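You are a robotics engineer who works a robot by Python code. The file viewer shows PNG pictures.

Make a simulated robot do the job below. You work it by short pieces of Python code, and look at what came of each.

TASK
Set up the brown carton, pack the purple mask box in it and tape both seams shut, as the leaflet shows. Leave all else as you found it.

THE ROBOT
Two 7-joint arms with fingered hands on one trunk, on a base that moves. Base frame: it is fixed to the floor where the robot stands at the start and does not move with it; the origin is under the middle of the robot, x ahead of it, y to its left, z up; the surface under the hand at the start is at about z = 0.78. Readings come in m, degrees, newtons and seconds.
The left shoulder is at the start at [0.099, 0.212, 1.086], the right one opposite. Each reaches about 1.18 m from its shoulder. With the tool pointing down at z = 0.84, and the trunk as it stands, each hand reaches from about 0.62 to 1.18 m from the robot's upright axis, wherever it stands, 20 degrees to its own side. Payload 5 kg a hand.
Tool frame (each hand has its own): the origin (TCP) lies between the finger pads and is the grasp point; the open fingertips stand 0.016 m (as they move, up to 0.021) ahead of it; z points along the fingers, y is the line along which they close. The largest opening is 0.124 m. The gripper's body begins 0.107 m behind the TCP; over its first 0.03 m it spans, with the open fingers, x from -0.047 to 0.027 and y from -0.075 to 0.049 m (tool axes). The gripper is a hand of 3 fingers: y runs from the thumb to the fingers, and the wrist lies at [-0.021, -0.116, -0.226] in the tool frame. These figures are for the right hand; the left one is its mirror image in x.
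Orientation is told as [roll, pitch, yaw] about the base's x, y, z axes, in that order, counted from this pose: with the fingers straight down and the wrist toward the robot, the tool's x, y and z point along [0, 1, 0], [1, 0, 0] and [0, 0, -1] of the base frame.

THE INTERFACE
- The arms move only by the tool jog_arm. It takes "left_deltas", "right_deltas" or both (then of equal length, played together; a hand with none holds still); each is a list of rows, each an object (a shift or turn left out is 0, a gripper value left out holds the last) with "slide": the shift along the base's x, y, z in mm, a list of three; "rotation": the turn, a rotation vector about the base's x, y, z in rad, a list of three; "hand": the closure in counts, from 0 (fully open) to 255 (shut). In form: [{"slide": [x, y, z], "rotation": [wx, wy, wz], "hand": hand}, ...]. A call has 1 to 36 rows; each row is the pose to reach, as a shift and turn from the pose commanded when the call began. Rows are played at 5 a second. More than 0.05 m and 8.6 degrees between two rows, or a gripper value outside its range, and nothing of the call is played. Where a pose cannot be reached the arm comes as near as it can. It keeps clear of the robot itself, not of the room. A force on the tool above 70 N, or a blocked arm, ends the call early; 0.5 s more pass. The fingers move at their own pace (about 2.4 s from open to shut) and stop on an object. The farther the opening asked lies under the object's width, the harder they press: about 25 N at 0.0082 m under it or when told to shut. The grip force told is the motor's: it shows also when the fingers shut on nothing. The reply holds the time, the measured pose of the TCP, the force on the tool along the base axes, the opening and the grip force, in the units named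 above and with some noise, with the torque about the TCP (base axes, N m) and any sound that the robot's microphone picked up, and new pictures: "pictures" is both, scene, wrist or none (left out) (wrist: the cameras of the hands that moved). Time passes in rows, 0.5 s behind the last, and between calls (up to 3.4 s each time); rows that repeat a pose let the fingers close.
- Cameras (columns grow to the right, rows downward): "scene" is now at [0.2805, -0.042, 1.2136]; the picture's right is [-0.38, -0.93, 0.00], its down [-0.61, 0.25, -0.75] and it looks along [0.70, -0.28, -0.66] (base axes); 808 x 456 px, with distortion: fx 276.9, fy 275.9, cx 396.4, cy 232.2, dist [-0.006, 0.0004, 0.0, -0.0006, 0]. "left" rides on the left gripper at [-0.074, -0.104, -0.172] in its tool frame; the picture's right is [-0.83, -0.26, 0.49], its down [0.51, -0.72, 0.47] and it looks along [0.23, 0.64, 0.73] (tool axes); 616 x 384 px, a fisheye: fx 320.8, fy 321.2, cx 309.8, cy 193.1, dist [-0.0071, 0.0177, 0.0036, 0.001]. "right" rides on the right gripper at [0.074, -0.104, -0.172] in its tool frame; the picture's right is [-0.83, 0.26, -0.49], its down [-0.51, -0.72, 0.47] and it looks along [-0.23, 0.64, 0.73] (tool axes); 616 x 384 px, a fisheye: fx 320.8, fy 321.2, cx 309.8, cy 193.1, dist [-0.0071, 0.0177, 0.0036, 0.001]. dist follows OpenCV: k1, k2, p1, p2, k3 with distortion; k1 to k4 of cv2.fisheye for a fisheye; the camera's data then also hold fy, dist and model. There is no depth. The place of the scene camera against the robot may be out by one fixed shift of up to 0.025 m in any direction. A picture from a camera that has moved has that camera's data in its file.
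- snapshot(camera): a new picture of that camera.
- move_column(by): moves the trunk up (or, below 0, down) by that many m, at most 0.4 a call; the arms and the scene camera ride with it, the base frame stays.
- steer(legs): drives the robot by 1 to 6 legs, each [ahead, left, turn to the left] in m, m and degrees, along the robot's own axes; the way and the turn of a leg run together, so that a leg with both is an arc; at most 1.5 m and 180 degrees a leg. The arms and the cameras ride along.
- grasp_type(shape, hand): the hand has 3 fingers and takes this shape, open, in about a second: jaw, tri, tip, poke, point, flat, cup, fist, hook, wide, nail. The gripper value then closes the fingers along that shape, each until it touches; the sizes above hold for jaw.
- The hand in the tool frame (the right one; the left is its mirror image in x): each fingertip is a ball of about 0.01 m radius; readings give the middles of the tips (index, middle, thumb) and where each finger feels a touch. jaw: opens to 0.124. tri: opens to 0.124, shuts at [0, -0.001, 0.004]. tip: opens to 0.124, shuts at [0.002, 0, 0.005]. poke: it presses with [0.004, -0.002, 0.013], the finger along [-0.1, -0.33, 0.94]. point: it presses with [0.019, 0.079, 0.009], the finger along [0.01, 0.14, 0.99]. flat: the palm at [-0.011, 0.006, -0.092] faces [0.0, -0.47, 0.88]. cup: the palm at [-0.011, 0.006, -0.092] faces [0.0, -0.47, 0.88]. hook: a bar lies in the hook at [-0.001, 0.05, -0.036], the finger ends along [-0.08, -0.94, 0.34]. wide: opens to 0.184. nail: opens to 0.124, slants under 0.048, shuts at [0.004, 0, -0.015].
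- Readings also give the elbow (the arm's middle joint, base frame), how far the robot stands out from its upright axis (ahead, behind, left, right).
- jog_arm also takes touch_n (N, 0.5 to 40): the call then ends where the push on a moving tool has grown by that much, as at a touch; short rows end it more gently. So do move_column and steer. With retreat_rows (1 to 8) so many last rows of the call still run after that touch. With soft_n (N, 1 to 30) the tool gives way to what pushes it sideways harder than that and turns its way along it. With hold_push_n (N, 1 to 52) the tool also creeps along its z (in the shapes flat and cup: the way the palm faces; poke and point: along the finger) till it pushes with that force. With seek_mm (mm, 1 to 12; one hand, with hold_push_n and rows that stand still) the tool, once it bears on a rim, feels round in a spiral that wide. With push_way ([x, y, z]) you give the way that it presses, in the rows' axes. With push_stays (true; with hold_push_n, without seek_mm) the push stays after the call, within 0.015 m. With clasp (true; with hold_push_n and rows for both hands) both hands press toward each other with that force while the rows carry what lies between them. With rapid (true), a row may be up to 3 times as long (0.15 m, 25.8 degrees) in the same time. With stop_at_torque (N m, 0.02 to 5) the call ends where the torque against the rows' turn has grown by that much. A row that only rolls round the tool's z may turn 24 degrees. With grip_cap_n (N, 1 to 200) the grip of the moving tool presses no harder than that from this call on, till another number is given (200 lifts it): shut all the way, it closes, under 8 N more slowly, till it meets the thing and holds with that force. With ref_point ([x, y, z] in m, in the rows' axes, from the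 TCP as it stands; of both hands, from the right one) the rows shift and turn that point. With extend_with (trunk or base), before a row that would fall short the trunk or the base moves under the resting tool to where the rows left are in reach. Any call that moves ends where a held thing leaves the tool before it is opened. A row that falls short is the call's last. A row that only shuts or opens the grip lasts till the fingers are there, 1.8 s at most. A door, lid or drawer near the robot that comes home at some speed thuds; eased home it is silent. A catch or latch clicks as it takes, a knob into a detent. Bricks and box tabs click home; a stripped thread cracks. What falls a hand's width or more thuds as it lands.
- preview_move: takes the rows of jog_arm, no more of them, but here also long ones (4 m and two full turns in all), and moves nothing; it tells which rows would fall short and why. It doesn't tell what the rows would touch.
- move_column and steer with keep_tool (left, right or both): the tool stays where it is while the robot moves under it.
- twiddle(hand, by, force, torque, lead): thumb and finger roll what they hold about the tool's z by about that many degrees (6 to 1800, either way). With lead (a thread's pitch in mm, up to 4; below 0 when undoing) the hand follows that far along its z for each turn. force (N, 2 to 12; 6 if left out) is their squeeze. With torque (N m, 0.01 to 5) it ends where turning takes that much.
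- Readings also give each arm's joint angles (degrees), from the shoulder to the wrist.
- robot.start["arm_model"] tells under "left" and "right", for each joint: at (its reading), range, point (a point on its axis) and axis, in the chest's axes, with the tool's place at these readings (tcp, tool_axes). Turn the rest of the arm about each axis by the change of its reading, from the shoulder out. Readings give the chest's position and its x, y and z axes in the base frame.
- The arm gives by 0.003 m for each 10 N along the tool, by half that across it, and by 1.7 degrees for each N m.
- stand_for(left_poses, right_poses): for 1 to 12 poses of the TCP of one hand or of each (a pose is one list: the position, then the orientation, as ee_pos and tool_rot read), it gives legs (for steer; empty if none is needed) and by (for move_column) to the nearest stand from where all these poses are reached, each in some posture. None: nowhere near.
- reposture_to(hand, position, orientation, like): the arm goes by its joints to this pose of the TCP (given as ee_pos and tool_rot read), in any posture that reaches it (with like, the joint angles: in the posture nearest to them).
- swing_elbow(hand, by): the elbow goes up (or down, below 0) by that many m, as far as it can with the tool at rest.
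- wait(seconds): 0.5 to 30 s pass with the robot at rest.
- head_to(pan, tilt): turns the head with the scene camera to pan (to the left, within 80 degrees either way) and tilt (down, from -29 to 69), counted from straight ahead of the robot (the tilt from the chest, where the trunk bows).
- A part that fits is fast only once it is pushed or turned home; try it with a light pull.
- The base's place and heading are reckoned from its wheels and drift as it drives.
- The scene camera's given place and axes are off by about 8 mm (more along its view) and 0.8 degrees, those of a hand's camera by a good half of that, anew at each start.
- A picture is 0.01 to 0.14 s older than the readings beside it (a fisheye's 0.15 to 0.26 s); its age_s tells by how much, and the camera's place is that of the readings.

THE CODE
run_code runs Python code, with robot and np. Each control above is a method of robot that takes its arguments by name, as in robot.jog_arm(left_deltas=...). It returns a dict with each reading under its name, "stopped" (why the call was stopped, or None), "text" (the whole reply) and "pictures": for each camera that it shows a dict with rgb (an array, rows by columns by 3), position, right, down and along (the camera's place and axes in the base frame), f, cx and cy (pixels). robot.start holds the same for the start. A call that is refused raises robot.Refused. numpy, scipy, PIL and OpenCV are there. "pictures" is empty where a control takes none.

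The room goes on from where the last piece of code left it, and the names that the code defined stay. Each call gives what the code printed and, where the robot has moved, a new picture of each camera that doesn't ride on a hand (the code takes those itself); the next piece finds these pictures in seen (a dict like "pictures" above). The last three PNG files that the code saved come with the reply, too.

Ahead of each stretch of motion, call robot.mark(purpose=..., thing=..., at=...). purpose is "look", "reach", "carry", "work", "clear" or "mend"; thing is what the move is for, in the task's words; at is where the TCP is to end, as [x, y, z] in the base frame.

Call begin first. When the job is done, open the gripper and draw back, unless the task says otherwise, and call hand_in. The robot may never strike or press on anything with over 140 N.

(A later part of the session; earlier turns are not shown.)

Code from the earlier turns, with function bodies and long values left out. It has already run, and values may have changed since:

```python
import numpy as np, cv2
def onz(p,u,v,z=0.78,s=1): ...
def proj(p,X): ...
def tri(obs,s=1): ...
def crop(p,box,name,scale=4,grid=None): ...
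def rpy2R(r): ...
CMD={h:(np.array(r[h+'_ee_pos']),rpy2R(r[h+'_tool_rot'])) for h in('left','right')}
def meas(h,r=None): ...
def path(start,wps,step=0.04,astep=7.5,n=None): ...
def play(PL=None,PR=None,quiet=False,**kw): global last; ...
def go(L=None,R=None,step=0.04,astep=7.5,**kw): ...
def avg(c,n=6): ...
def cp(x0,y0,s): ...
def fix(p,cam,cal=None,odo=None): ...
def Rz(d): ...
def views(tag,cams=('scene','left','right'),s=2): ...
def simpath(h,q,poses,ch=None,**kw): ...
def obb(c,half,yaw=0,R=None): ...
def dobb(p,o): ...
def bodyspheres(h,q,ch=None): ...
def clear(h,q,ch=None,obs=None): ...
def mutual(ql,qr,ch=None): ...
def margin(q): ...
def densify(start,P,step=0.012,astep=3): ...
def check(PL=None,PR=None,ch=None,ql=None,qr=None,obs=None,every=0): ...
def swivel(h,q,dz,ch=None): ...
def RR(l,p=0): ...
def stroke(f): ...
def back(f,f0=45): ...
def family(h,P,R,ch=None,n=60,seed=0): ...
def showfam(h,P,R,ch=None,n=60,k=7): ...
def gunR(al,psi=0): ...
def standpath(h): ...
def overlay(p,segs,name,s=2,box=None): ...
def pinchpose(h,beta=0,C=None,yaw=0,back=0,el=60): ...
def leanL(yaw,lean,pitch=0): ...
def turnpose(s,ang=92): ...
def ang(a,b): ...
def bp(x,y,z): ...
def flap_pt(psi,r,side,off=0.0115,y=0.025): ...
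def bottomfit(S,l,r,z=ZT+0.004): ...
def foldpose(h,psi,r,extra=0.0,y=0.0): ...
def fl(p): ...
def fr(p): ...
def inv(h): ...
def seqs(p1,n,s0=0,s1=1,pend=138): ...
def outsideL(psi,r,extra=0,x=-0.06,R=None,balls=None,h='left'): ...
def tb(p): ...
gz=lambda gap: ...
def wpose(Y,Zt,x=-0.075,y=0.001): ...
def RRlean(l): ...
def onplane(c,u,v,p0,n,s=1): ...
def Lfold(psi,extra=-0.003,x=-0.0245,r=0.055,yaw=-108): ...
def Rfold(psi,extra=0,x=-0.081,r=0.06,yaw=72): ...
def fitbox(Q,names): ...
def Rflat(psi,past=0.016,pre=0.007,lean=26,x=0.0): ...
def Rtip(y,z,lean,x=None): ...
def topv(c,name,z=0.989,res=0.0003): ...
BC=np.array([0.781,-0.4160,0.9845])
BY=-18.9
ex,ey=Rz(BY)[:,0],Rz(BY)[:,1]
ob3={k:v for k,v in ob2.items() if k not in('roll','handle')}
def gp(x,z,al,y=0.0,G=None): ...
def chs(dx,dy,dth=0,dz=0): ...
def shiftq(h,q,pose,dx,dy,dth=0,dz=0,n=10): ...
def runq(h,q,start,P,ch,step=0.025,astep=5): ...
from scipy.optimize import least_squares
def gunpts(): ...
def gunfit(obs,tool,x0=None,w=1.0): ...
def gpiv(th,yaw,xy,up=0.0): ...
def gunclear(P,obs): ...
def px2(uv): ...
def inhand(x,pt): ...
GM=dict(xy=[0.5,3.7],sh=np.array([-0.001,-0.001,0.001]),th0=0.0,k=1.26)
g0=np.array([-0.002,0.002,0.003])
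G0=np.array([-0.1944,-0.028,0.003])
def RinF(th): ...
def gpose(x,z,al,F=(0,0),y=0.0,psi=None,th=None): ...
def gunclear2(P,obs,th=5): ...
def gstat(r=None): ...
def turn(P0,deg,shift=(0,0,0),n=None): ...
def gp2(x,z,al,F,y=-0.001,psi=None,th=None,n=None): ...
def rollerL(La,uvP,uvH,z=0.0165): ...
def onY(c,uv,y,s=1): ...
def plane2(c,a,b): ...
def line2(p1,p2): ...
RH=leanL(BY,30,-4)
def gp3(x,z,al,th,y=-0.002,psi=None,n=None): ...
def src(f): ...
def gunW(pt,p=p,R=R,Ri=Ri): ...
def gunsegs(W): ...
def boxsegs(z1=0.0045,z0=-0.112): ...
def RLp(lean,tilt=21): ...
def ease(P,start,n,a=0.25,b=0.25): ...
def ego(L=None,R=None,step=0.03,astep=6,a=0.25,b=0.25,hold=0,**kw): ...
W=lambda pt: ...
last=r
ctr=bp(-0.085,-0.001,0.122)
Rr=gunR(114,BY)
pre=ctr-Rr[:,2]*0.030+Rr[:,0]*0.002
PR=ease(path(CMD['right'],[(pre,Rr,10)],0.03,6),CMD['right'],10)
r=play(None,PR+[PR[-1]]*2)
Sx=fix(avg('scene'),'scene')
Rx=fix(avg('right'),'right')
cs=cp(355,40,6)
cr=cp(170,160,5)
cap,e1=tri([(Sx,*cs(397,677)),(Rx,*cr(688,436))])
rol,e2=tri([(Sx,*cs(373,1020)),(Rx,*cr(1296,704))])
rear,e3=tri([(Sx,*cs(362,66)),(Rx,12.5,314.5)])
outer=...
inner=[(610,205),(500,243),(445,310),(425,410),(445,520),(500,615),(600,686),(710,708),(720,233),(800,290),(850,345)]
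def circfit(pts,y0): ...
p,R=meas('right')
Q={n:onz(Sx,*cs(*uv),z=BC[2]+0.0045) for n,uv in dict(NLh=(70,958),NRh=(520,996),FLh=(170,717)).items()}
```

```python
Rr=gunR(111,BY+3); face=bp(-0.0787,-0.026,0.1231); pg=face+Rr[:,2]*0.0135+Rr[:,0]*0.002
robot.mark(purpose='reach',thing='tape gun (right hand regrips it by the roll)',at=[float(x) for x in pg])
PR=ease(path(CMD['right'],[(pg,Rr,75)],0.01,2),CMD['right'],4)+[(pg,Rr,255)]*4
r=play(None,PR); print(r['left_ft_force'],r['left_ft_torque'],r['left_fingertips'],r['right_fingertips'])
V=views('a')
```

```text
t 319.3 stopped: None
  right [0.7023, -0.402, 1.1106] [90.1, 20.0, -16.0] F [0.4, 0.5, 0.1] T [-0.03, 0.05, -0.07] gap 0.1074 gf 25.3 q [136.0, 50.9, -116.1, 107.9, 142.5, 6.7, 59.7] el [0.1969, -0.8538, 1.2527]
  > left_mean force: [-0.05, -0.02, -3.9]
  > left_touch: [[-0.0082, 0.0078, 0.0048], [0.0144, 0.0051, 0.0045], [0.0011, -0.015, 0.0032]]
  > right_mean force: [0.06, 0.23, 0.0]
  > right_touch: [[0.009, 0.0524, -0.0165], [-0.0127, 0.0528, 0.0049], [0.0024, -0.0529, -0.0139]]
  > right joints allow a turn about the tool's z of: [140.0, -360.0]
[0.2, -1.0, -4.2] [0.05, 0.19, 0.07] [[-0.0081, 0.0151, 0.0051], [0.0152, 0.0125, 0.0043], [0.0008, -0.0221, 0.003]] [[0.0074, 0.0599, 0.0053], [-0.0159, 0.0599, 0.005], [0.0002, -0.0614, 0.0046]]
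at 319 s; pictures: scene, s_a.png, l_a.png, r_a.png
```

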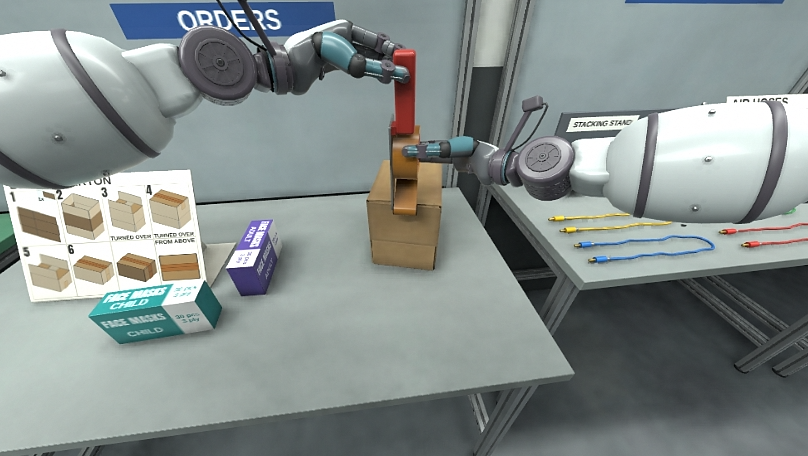

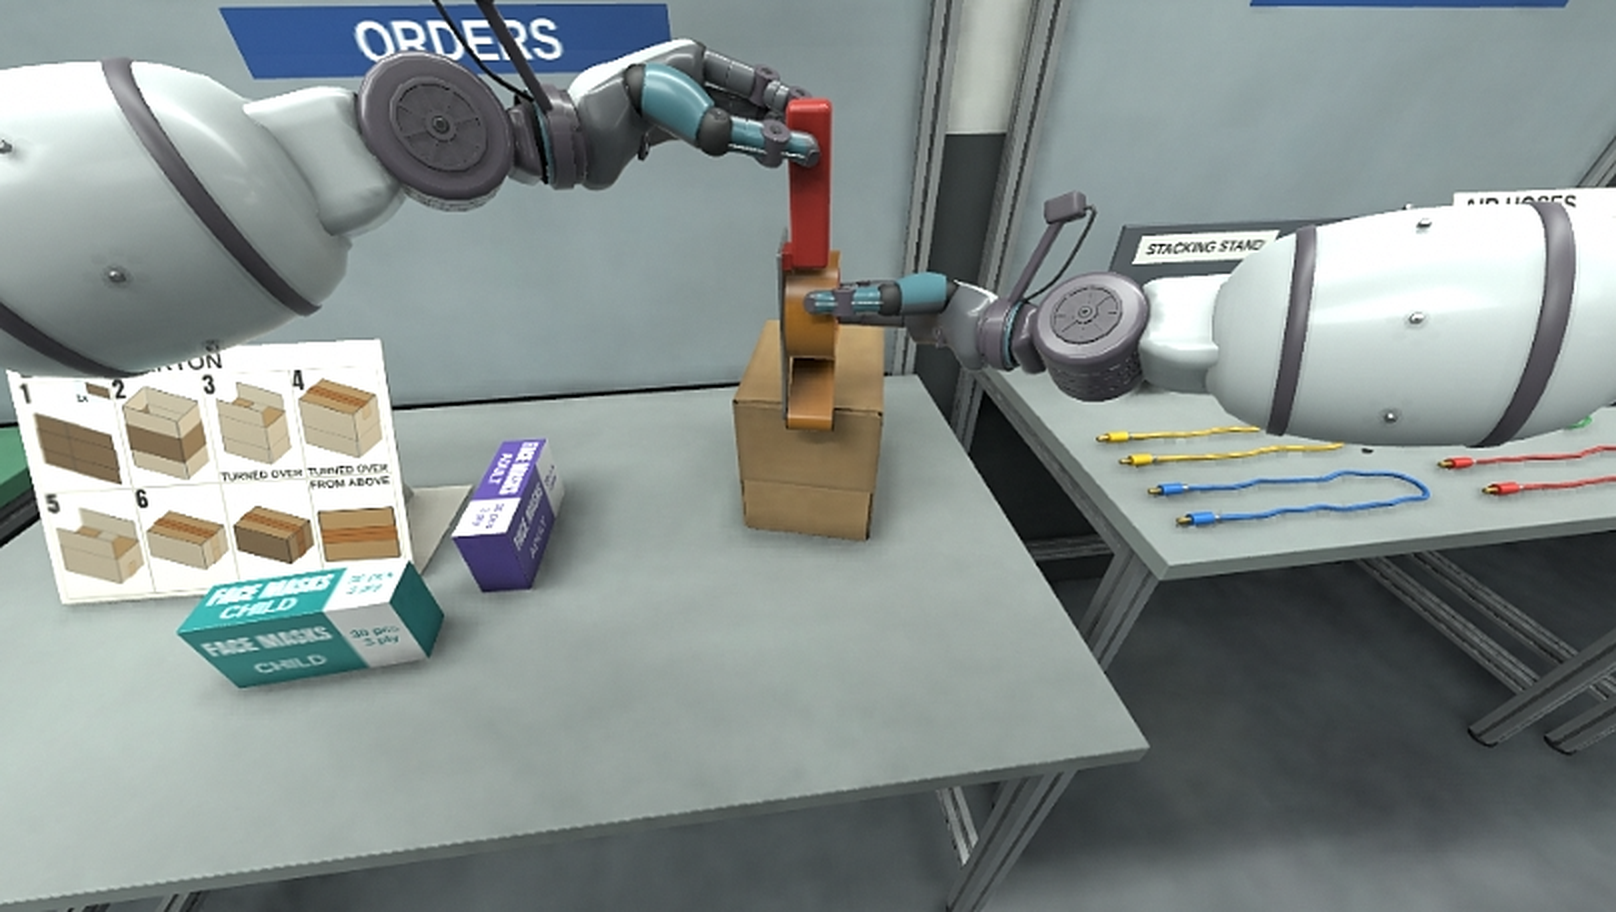

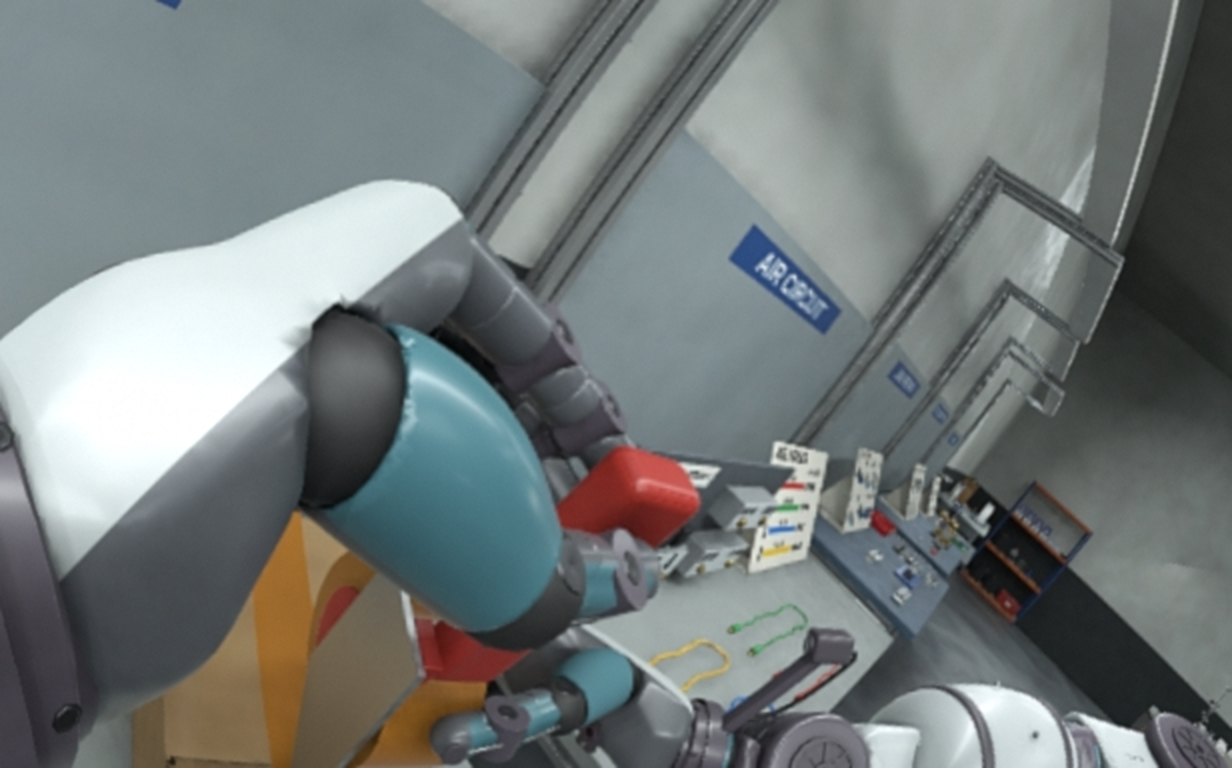

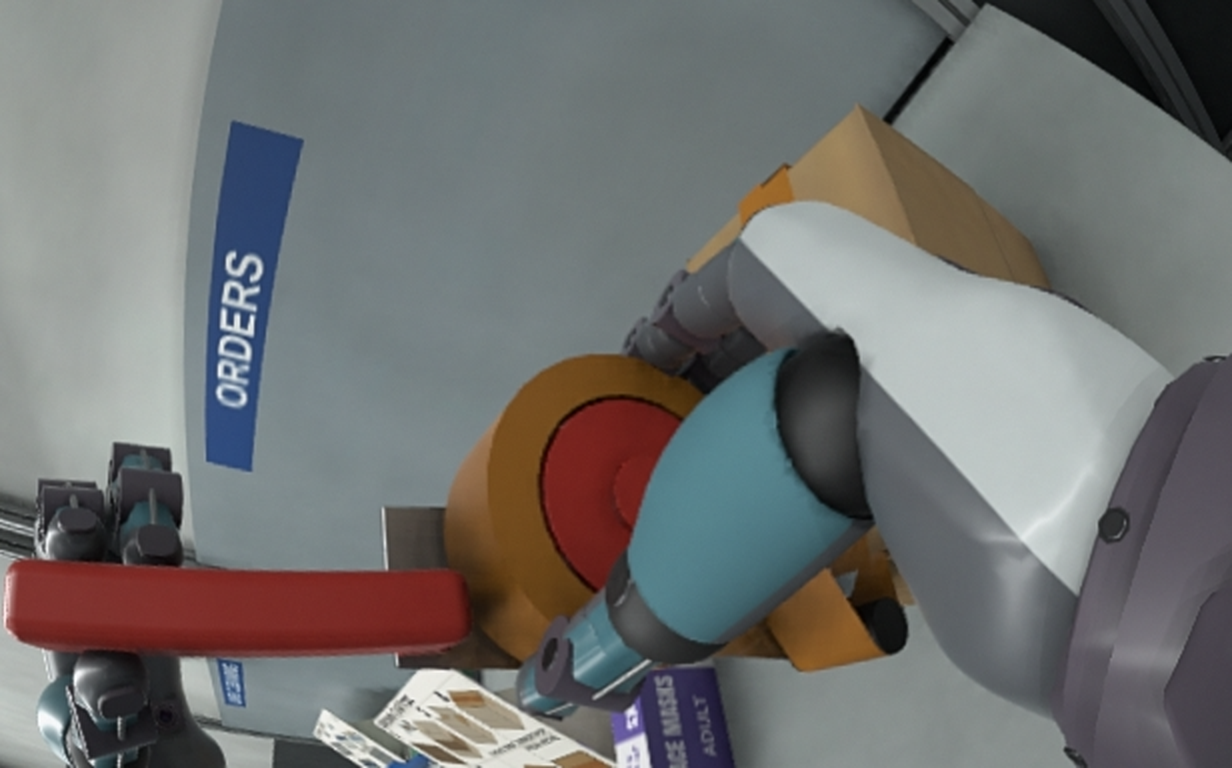

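```python
BC=bp(0.0345,0.003,0.0)
GR=dict(roller=np.array([-0.123,0.003,0.0105]),delta=30.2)
def rp(x,z,al,y=-0.001,psi=None,n=None):
    """roll grip: hand pose that puts the roller's middle at box (x,y,z) with the gun at angle al"""
    R=gunR(al+GR['delta'],BY if psi is None else psi); return (bp(x,y,z)-R@GR['roller'],R,255,n)
def rstat(r=None):
    r=r or last; B=Rz(BY).T; p,R=meas('right',r)
    F=B@np.array(r.get('right_mean force',r['right_ft_force'])); FL_=B@np.array(r.get('left_mean force',r['left_ft_force']))
    x=B@R[:,0]
    print('roller',tb(p+R@GR['roller']).round(4),'al %.1f'%(np.degrees(np.arctan2(x[2],-x[0]))-GR['delta']),'F on gun',(F+[0,0,3.9]).round(2),'T',(B@np.array(r['right_ft_torque'])).round(2),'left F',FL_.round(1),'tips',r['right_fingertips'],r.get('right_touch'),[l for l in r['text'].split('\n') if 'heard' in l.lower()])
rstat()
Rx=fix(avg('right'),'right'); p,R=meas('right')
print('roller end px pred',px2(proj(Rx,p+R@(GR['roller']+[0,0,-0.0275]))[0]),'seen (886,626)')
ob3['carton']=obb(bp(0,0,-0.1),(0.123,0.088,0.105),BY)
pl,Rl=CMD['left']; pH=bp(-0.01,0.064,0.0205)
WL=[(pl-Rl[:,2]*0.055,Rl,165),(bp(-0.07,0.10,0.2),RLp(48,8),130),(pH+[0,0,0.03]+ey*0.008,RH,116)]
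PL=[(pl,Rl,165)]*2+ease(path(CMD['left'],WL,0.03,6),CMD['left'],14)+[(pH+[0,0,0.012],RH,116),(pH+[0,0,0.005],RH,116),(pH+[0,0,0.002],RH,116),(pH,RH,116)]
PR=[CMD['right']+(255,)]*6+ease(path(CMD['right'],[rp(-0.15,0.004,60,psi=BY-1),rp(-0.142,0.0,37,psi=BY-2)],0.02,5),CMD['right'],14)
o=check(PL,PR,obs=ob3)
PR2=path(PR[-1][:2],[rp(-0.128,-0.055,37,psi=BY-2),rp(-0.14,-0.055,70,psi=BY-2)],0.02,5)
o2=check(None,PR2,qr=o['right'][-1],ql=o['left'][-1],obs=ob3)
```

```text
roller [-0.1532 -0.0065  0.0095] al 79.8 F on gun [-0.02  0.24  3.9 ] T [-0.04  0.04 -0.07] left F [-0.  -0.  -3.9] tips [[0.0074, 0.0599, 0.0053], [-0.0159, 0.0599, 0.005], [0.0002, -0.0614, 0.0046]] [[0.009, 0.0524, -0.0165], [-0.0127, 0.0528, 0.0049], [0.0024, -0.0529, -0.0139]] []
roller end px pred (np.float64(884.3413394608012), np.float64(614.030797543655)) seen (886,626)
left n 20 err 0.0000@3 clear 0.081 palm2-carton@19 margin (37, 4) @ 0 qend [126.  37. -97.  83.  85. -37.  53.] elbow [0.47 0.15 1.21]
right n 20 err 0.0000@10 clear 0.083 palm2-carton@3 margin (21, 5) @ 0 qend [ 128.   52. -118.  117.  115.   41.   41.] elbow [ 0.2  -0.86  1.2 ]
mutual 0.170 cam palm2
right n 10 err 0.0000@7 clear 0.032 palm2-carton@9 margin (27, 3) @ 9 qend [ 131.   50. -120.  110.  135.   23.   56.] elbow [ 0.21 -0.85  1.22]
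mutual 0.177 cam palm2
at 319 s; pictures: none, as the robot has not moved
```

```python
robot.mark(purpose='work',thing='tape on the bottom seam (left holds the carton down, gun goes to the near end wall)',at=[float(x) for x in PR[-1][0]])
r=play(PL+[PL[-1]]*3,PR+[PR[-1]]*3); rstat()
V=views('a')
```

```text
t 326.4 stopped: None
  left [0.8237, -0.3575, 1.0092] [-29.9, -3.9, -16.9] F [-0.8, 0.4, 4.3] T [0.05, -0.01, -0.06] gap 0.1012 gf 0.2 q [125.9, 37.3, -96.7, 83.5, 84.7, -37.7, 53.3] el [0.4623, 0.1503, 1.2118]
  right [0.629, -0.3706, 1.0972] [89.9, -23.6, -20.5] F [0.1, 0.1, -4.6] T [-0.09, -0.03, 0.01] gap 0.1085 gf 24.9 q [126.8, 52.5, -116.5, 117.2, 114.1, 40.1, 40.8] el [0.193, -0.8629, 1.194]
  > left_mean force: [0.23, 0.59, 3.94]
  > left_touch: [-, [0.0212, 0.0617, 0.0163], [0.0077, -0.0677, 0.0137]]
  > right_mean force: [0.02, 0.43, -3.94]
  > right_touch: [[0.0093, 0.0521, -0.0156], [-0.0133, 0.0533, 0.0051], [0.0026, -0.053, -0.0145]]
  > left joints allow a turn about the tool's z of: [110.0, -140.0]
  > right joints allow a turn about the tool's z of: [180.0, -360.0]
roller [-0.1407 -0.0005  0.0012] al 36.2 F on gun [-0.12  0.41 -0.04] T [-0.08 -0.06  0.01] left F [0.  0.6 3.9] tips [[0.0074, 0.0599, 0.0053], [-0.0159, 0.0599, 0.005], [-0.0003, -0.0627, 0.0044]] [[0.0093, 0.0521, -0.0156], [-0.0133, 0.0533, 0.0051], [0.0026, -0.053, -0.0145]] []
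at 326 s; pictures: scene, s_a.png, l_a.png, r_a.png
```

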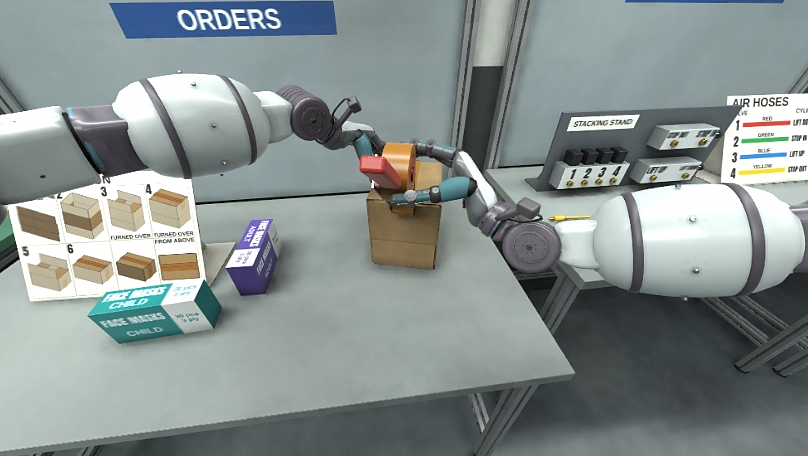

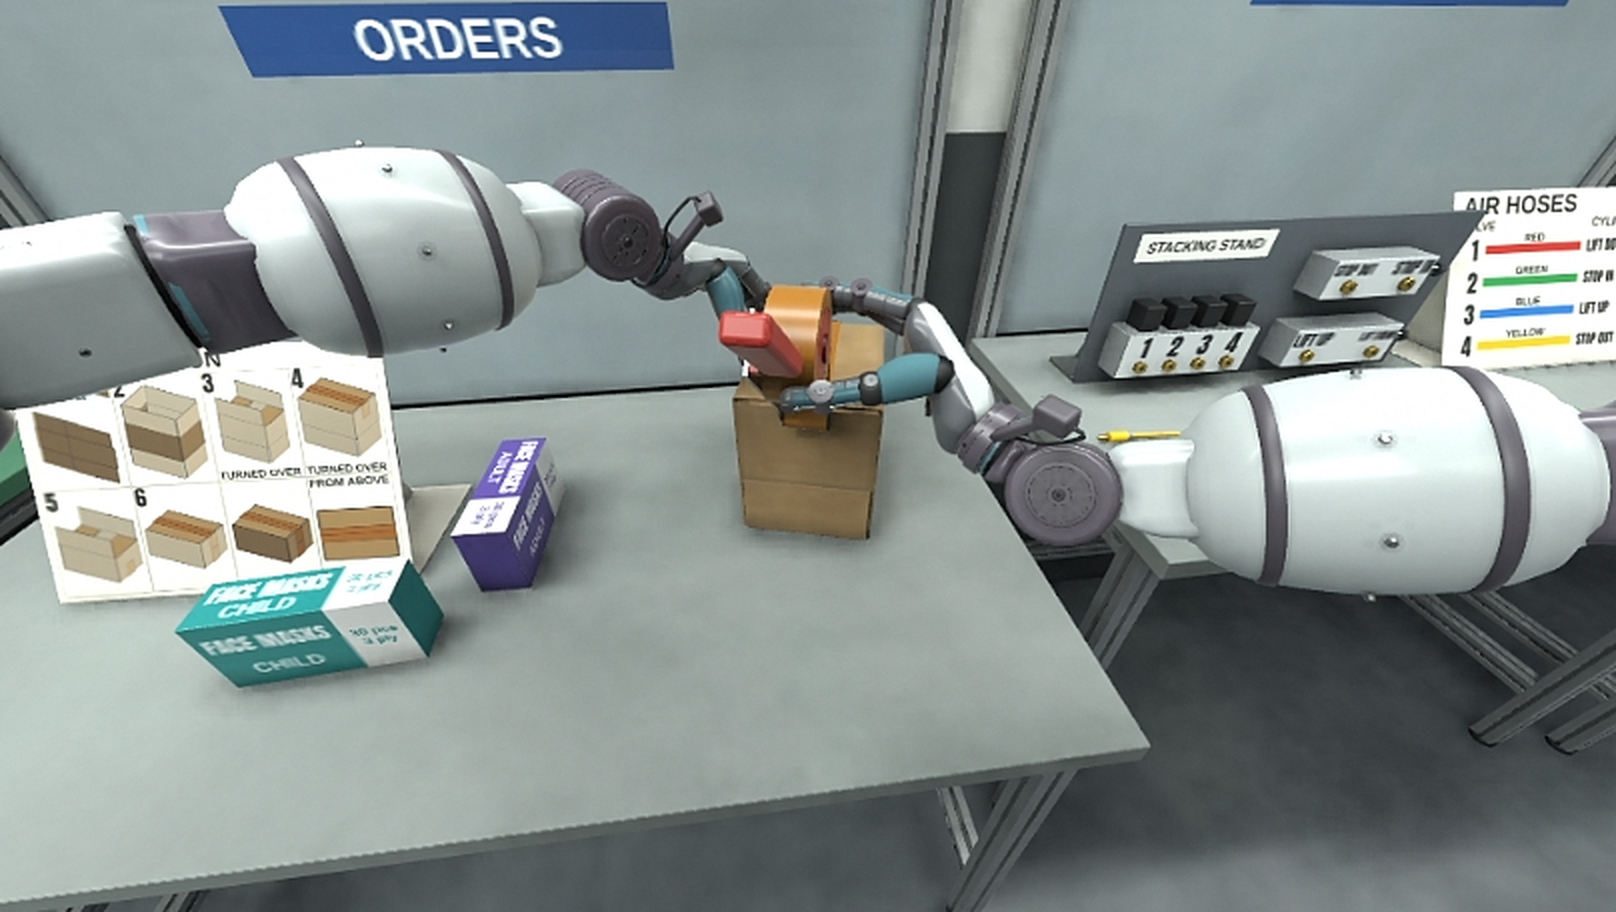

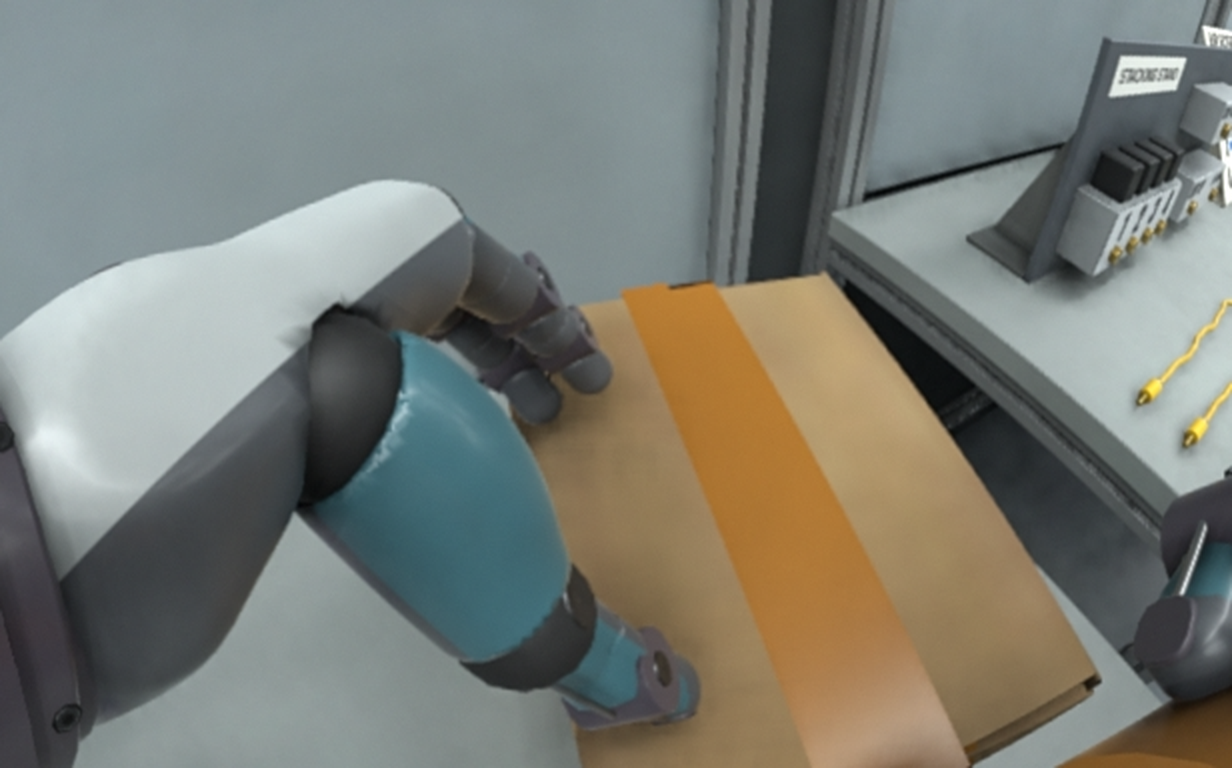

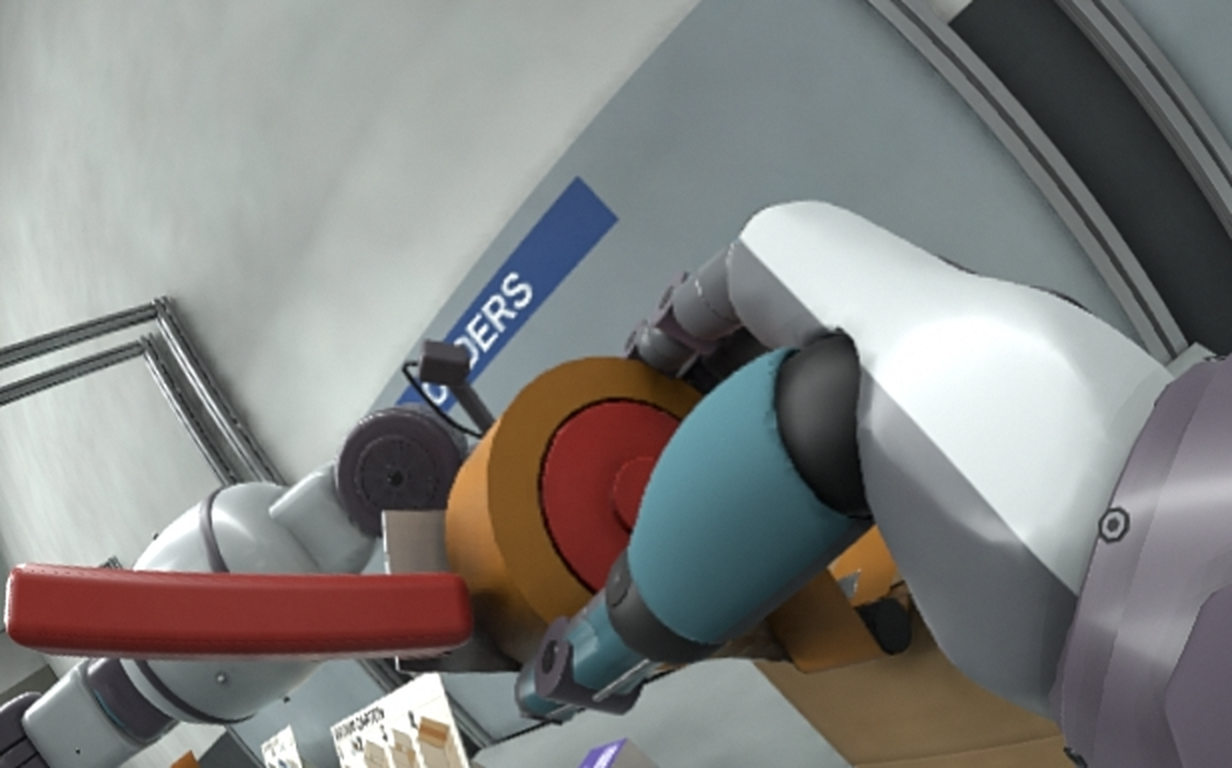

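```python
p,R=meas('right'); Rx=fix(avg('right'),'right')
e=R.T@(onplane(Rx,888,627,p+R@np.array([0,0,-0.017]),R[:,2],2)-p); print('roller end in tool',e.round(4))
GR['roller']=np.array([e[0],e[1],0.0105]); GR['delta']=30.2+np.degrees(np.arctan2(0.003,0.121)-np.arctan2(e[1],-e[0]-0.002)); print(GR); rstat()
nW=Rz(BY-2)[:,0]
robot.mark(purpose='work',thing='tape on the near end wall',at=[float(x) for x in rp(-0.133,-0.055,37,psi=BY-2)[0]])
r=go(L=[(pH-[0,0,0.004],RH,None,3)],R=[rp(-0.135,0.0,37,psi=BY-2,n=3)],quiet=True); rstat()
r=play(None,[CMD['right']+(255,)]*7,hold_push_n=6,push_way=[float(x) for x in nW]); rstat()
V=views('a',('scene','right'))
```

```text
roller end in tool [-0.1248 -0.0013 -0.017 ]
{'roller': array([-0.1248, -0.0013,  0.0105]), 'delta': np.float64(32.24082255462051)}
roller [-0.144  -0.0004 -0.0022] al 34.2 F on gun [-0.12  0.41 -0.04] T [-0.08 -0.06  0.01] left F [0.  0.6 3.9] tips [[0.0074, 0.0599, 0.0053], [-0.0159, 0.0599, 0.005], [-0.0003, -0.0627, 0.0044]] [[0.0093, 0.0521, -0.0156], [-0.0133, 0.0533, 0.0051], [0.0026, -0.053, -0.0145]] []
roller [-0.1366 -0.0009  0.003 ] al 36.1 F on gun [-2.94 -0.06  1.7 ] T [0.03 0.18 0.04] left F [ 1.   0.5 11.6] tips [[0.007, 0.0586, 0.0069], [-0.0153, 0.0593, 0.0051], [0.0016, -0.0642, 0.0054]] [[0.0089, 0.0509, -0.0158], [-0.0135, 0.0534, 0.0052], [0.0028, -0.0539, -0.0137]] []
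t 329.3 stopped: None
  right [0.6415, -0.375, 1.1039] [90.0, -21.1, -20.5] F [-4.5, 1.5, -1.4] T [0.14, 0.41, 0.04] gap 0.1089 gf 25.0 q [128.1, 52.0, -116.5, 115.7, 115.6, 38.1, 43.4] el [0.1981, -0.859, 1.2009]
  > left_mean force: [0.66, -0.13, 9.68]
  > left_touch: [-, [0.0221, 0.0613, 0.0161], [0.0076, -0.0688, 0.0136]]
  > right_mean force: [-3.94, 1.25, -2.33]
  > right_touch: [[0.0084, 0.0512, -0.0161], [-0.0128, 0.0524, 0.0058], [0.0019, -0.0545, -0.0142]]
  > right joints allow a turn about the tool's z of: [180.0, -290.0]
  > heard: rip
roller [-0.1358 -0.0001  0.0025] al 36.7 F on gun [-4.13 -0.09  1.57] T [-0.    0.43  0.04] left F [0.7 0.1 9.7] tips [[0.0078, 0.0588, 0.0065], [-0.0151, 0.0589, 0.0067], [0.0016, -0.0648, 0.0037]] [[0.0084, 0.0512, -0.0161], [-0.0128, 0.0524, 0.0058], [0.0019, -0.0545, -0.0142]] ['heard: rip']
at 329 s; pictures: scene, s_a.png, r_a.png
```

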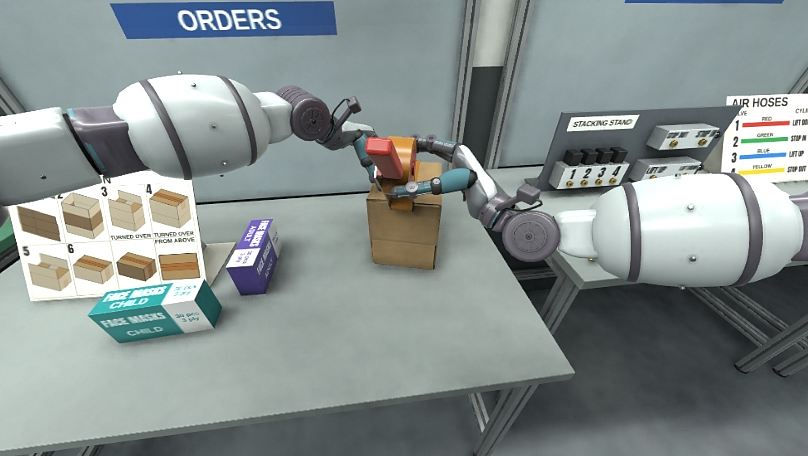

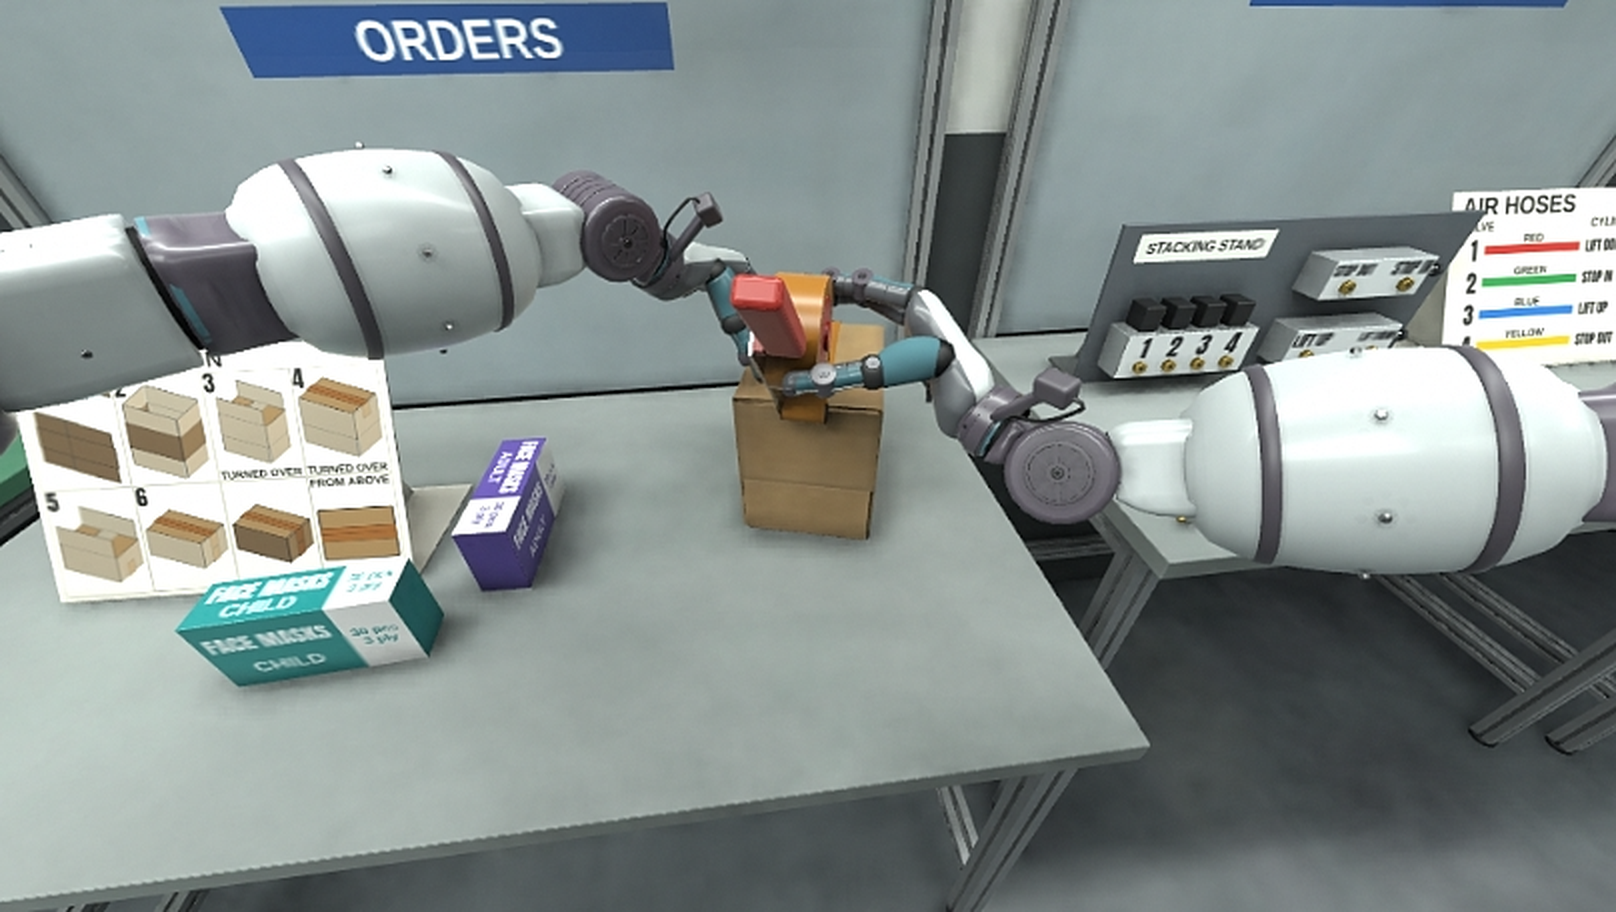

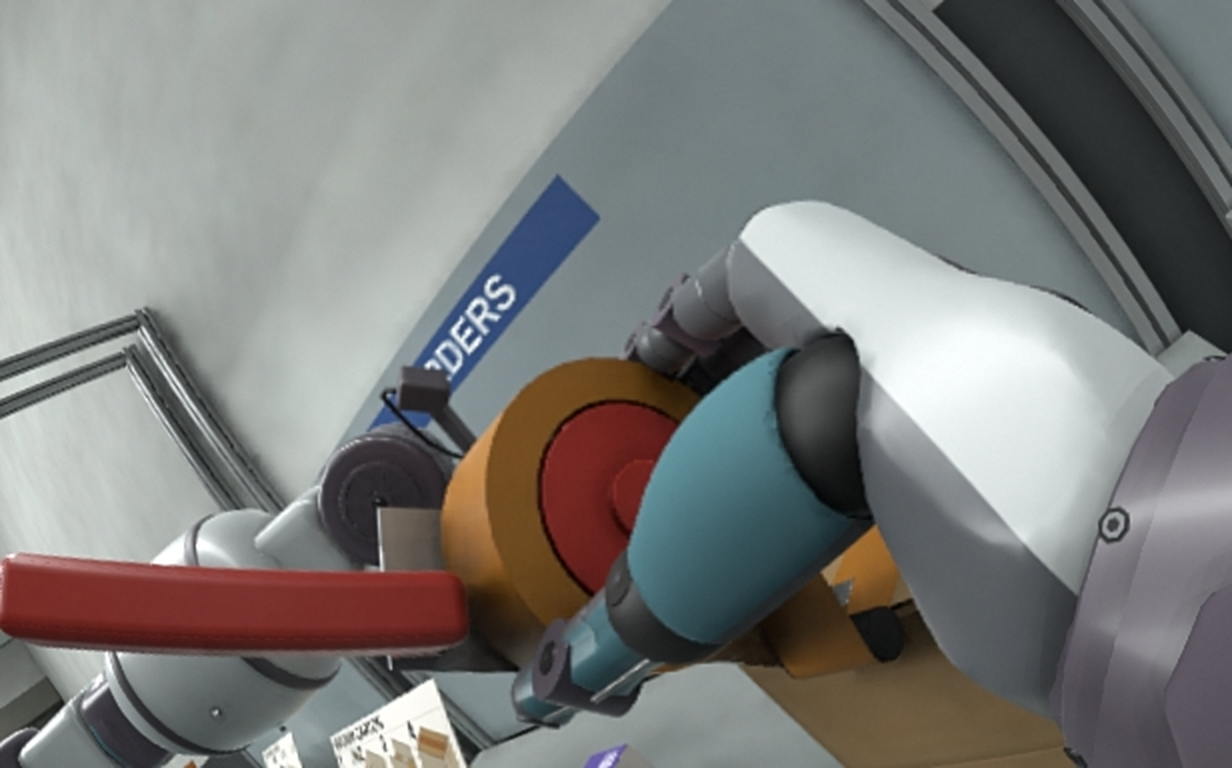

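```python
p0,R0_=CMD['right']
PR=[(p0,R0_,255)]*2+[(p0-[0,0,0.0045*k],R0_,255) for k in range(1,13)]+[(p0-[0,0,0.054],R0_,255)]*3
r=play(None,PR,hold_push_n=6.5,push_way=[float(x) for x in nW]); rstat()
V=views('a')
```

```text
t 333.1 stopped: None
  right [0.6454, -0.3761, 1.0489] [89.9, -21.1, -20.5] F [-2.8, 0.9, -4.0] T [0.02, 0.25, 0.11] gap 0.1062 gf 25.2 q [122.1, 50.8, -116.0, 112.6, 109.5, 40.5, 45.5] el [0.2045, -0.8551, 1.1711]
  > left_mean force: [1.03, -0.01, 8.97]
  > left_touch: [-, [0.0198, 0.0606, 0.0159], [0.0048, -0.0633, 0.0143]]
  > right_mean force: [-3.82, 1.28, -3.9]
  > right_touch: [[0.0097, 0.0497, -0.0164], [-0.0131, 0.0515, 0.0056], [0.0007, -0.0551, -0.0149]]
  > right joints allow a turn about the tool's z of: [190.0, -290.0]
  > heard: rip
roller [-0.1318 -0.0001 -0.0525] al 36.7 F on gun [-4.03 -0.03  0.  ] T [-0.06  0.24  0.11] left F [1.  0.3 9. ] tips [[0.0079, 0.0571, 0.0064], [-0.0148, 0.058, 0.0061], [-0.0016, -0.0646, 0.0037]] [[0.0097, 0.0497, -0.0164], [-0.0131, 0.0515, 0.0056], [0.0007, -0.0551, -0.0149]] ['heard: rip']
at 333 s; pictures: scene, s_a.png, l_a.png, r_a.png
```

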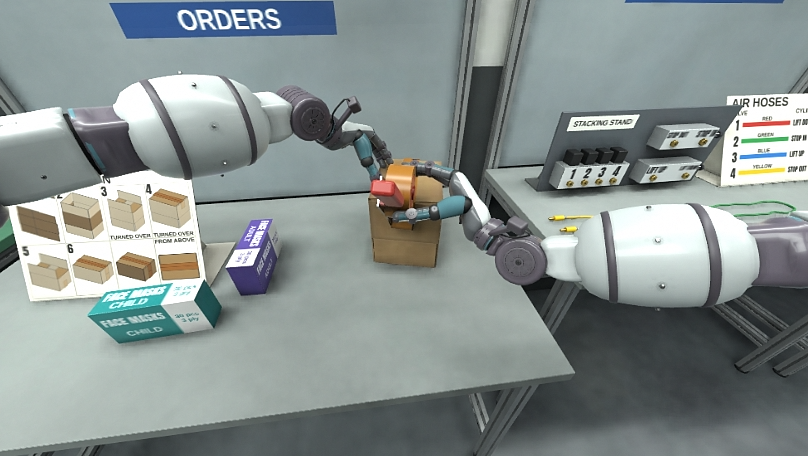

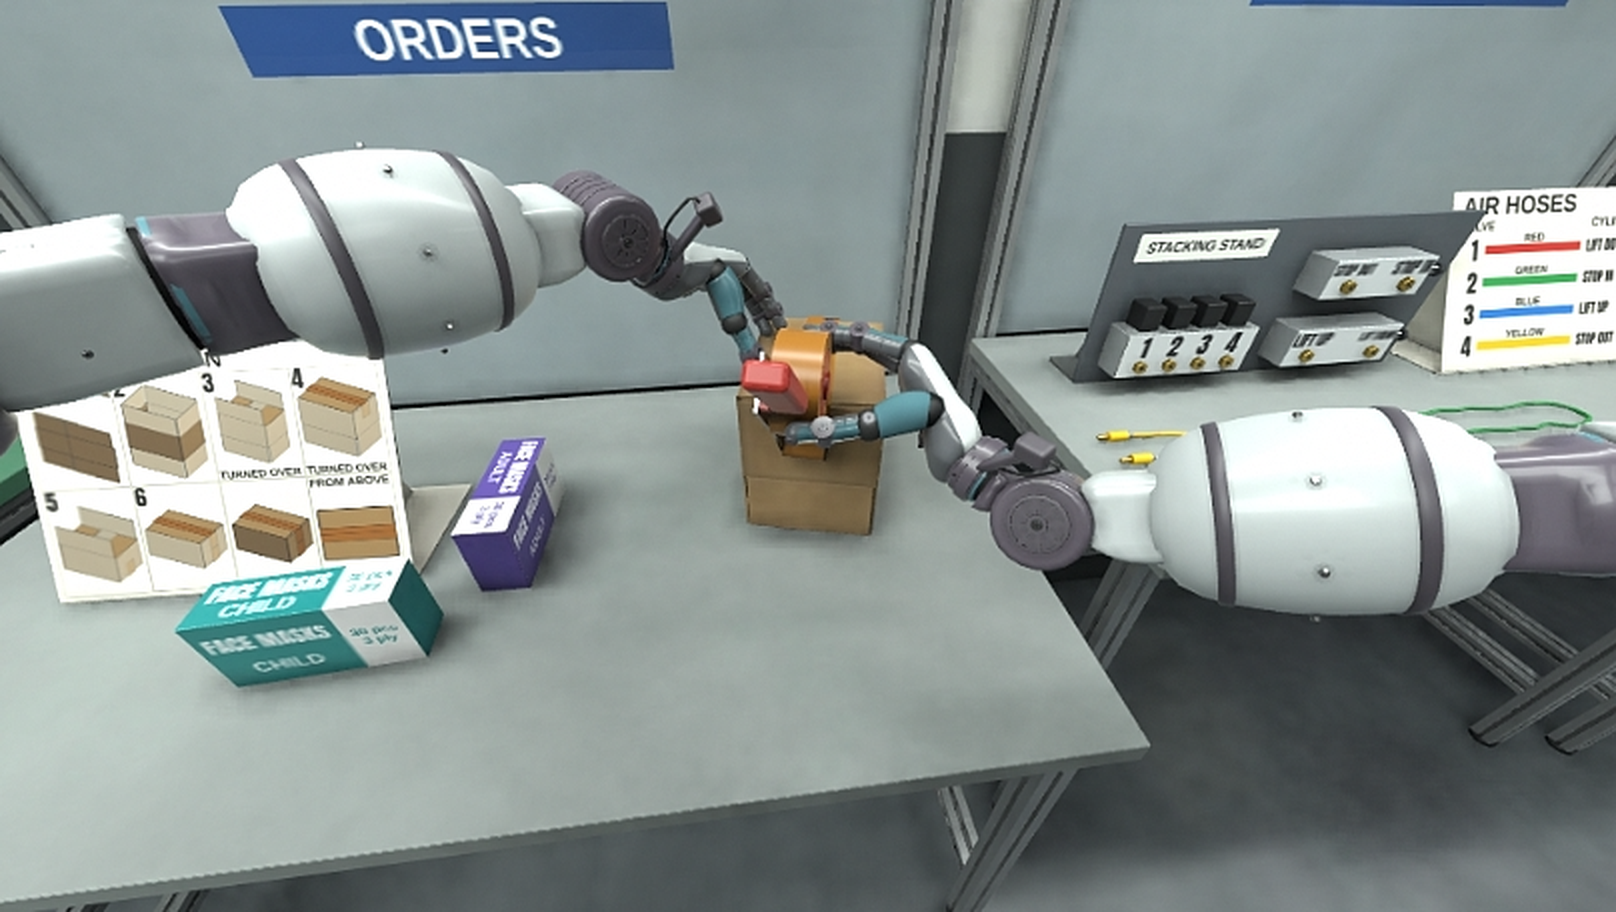

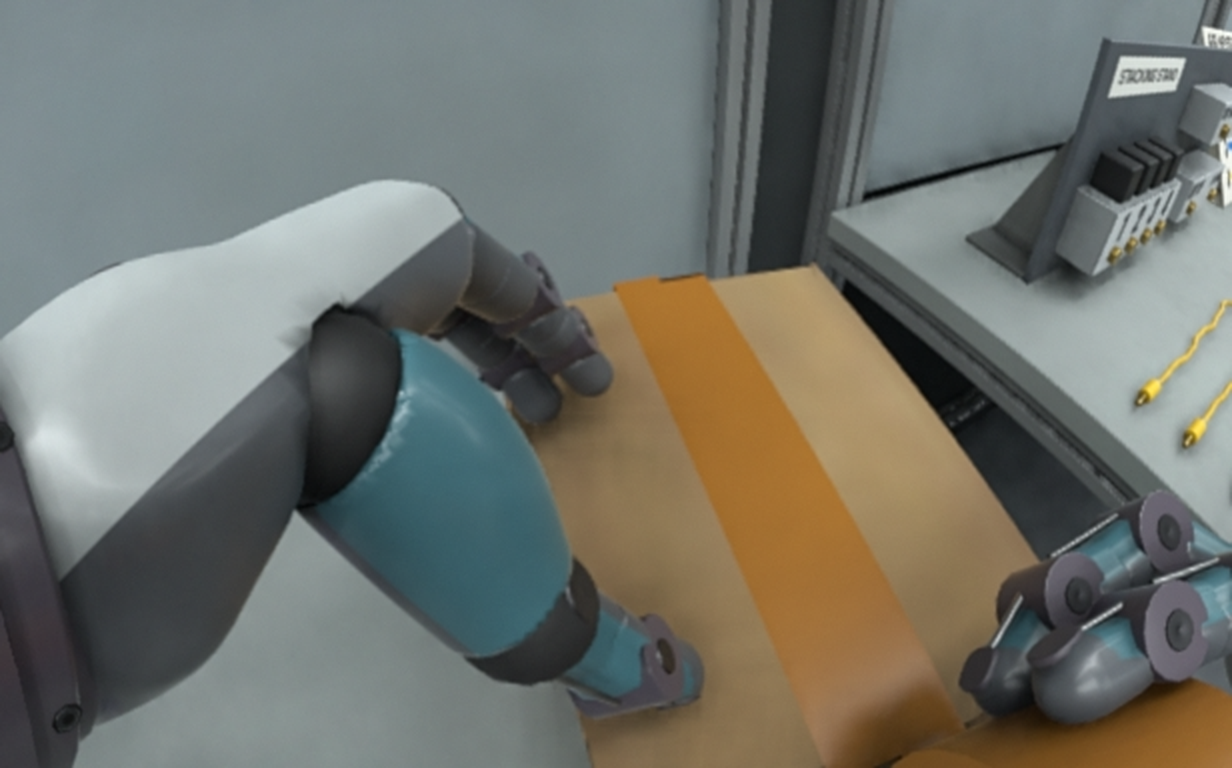

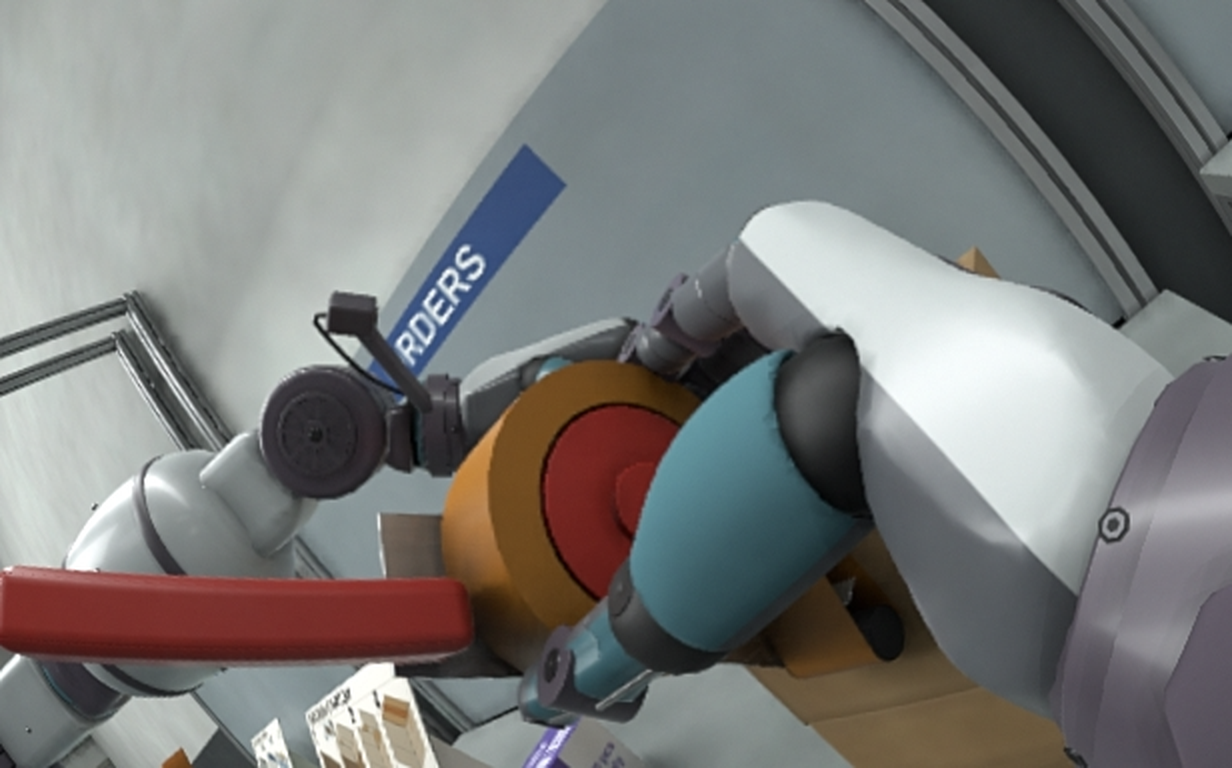

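```python
Sx=fix(avg('scene'),'scene'); Rx=fix(avg('right'),'right'); Lx=fix(avg('left'),'left')
crop(Sx,(355,150,455,280),'o1.png',9,grid=20)
crop(Rx,(360,240,500,384),'o2.png',8,grid=20)
def camAt(c,h,pose):
    p,R=meas(h); M=pose[1]@R.T; q=dict(c); q.update(position=pose[0]+M@(np.array(c['position'])-p),right=M@c['right'],down=M@c['down'],along=M@c['along']); return q
L303=camAt(Lx,'left',(np.array([0.7692,-0.3433,1.0084]),rpy2R([-30,-3.9,-16.9])))
p3,R3=np.array([0.6678,-0.3817,1.1963]),rpy2R([85.5,-17,-17.2]); Ri=RinF(-4)
for uv in [(722,600),(720,530),(709,265),(800,0),(1232,115),(865,497),(765,580),(745,618)]:
    X=onplane(L303,*uv,gunW([0,0,0.0335],p3,R3,Ri),R3@Ri[:,2],2)
    g=Ri.T@(R3.T@(X-p3)-g0-GM['sh'])+g0-G0; print(uv,'-u %.4f v %.4f'%(g[0],g[1]))
```

```text
(722, 600) -u -0.0261 v 0.0039
(720, 530) -u -0.0032 v 0.0250
(709, 265) -u 0.0623 v 0.0816
(800, 0) -u 0.1446 v 0.0774
(1232, 115) -u 0.1803 v 0.0134
(865, 497) -u 0.0975 v 0.0082
(765, 580) -u 0.0286 v 0.0035
(745, 618) -u -0.0022 v -0.0047
at 333 s; pictures: o1.png, o2.png
```

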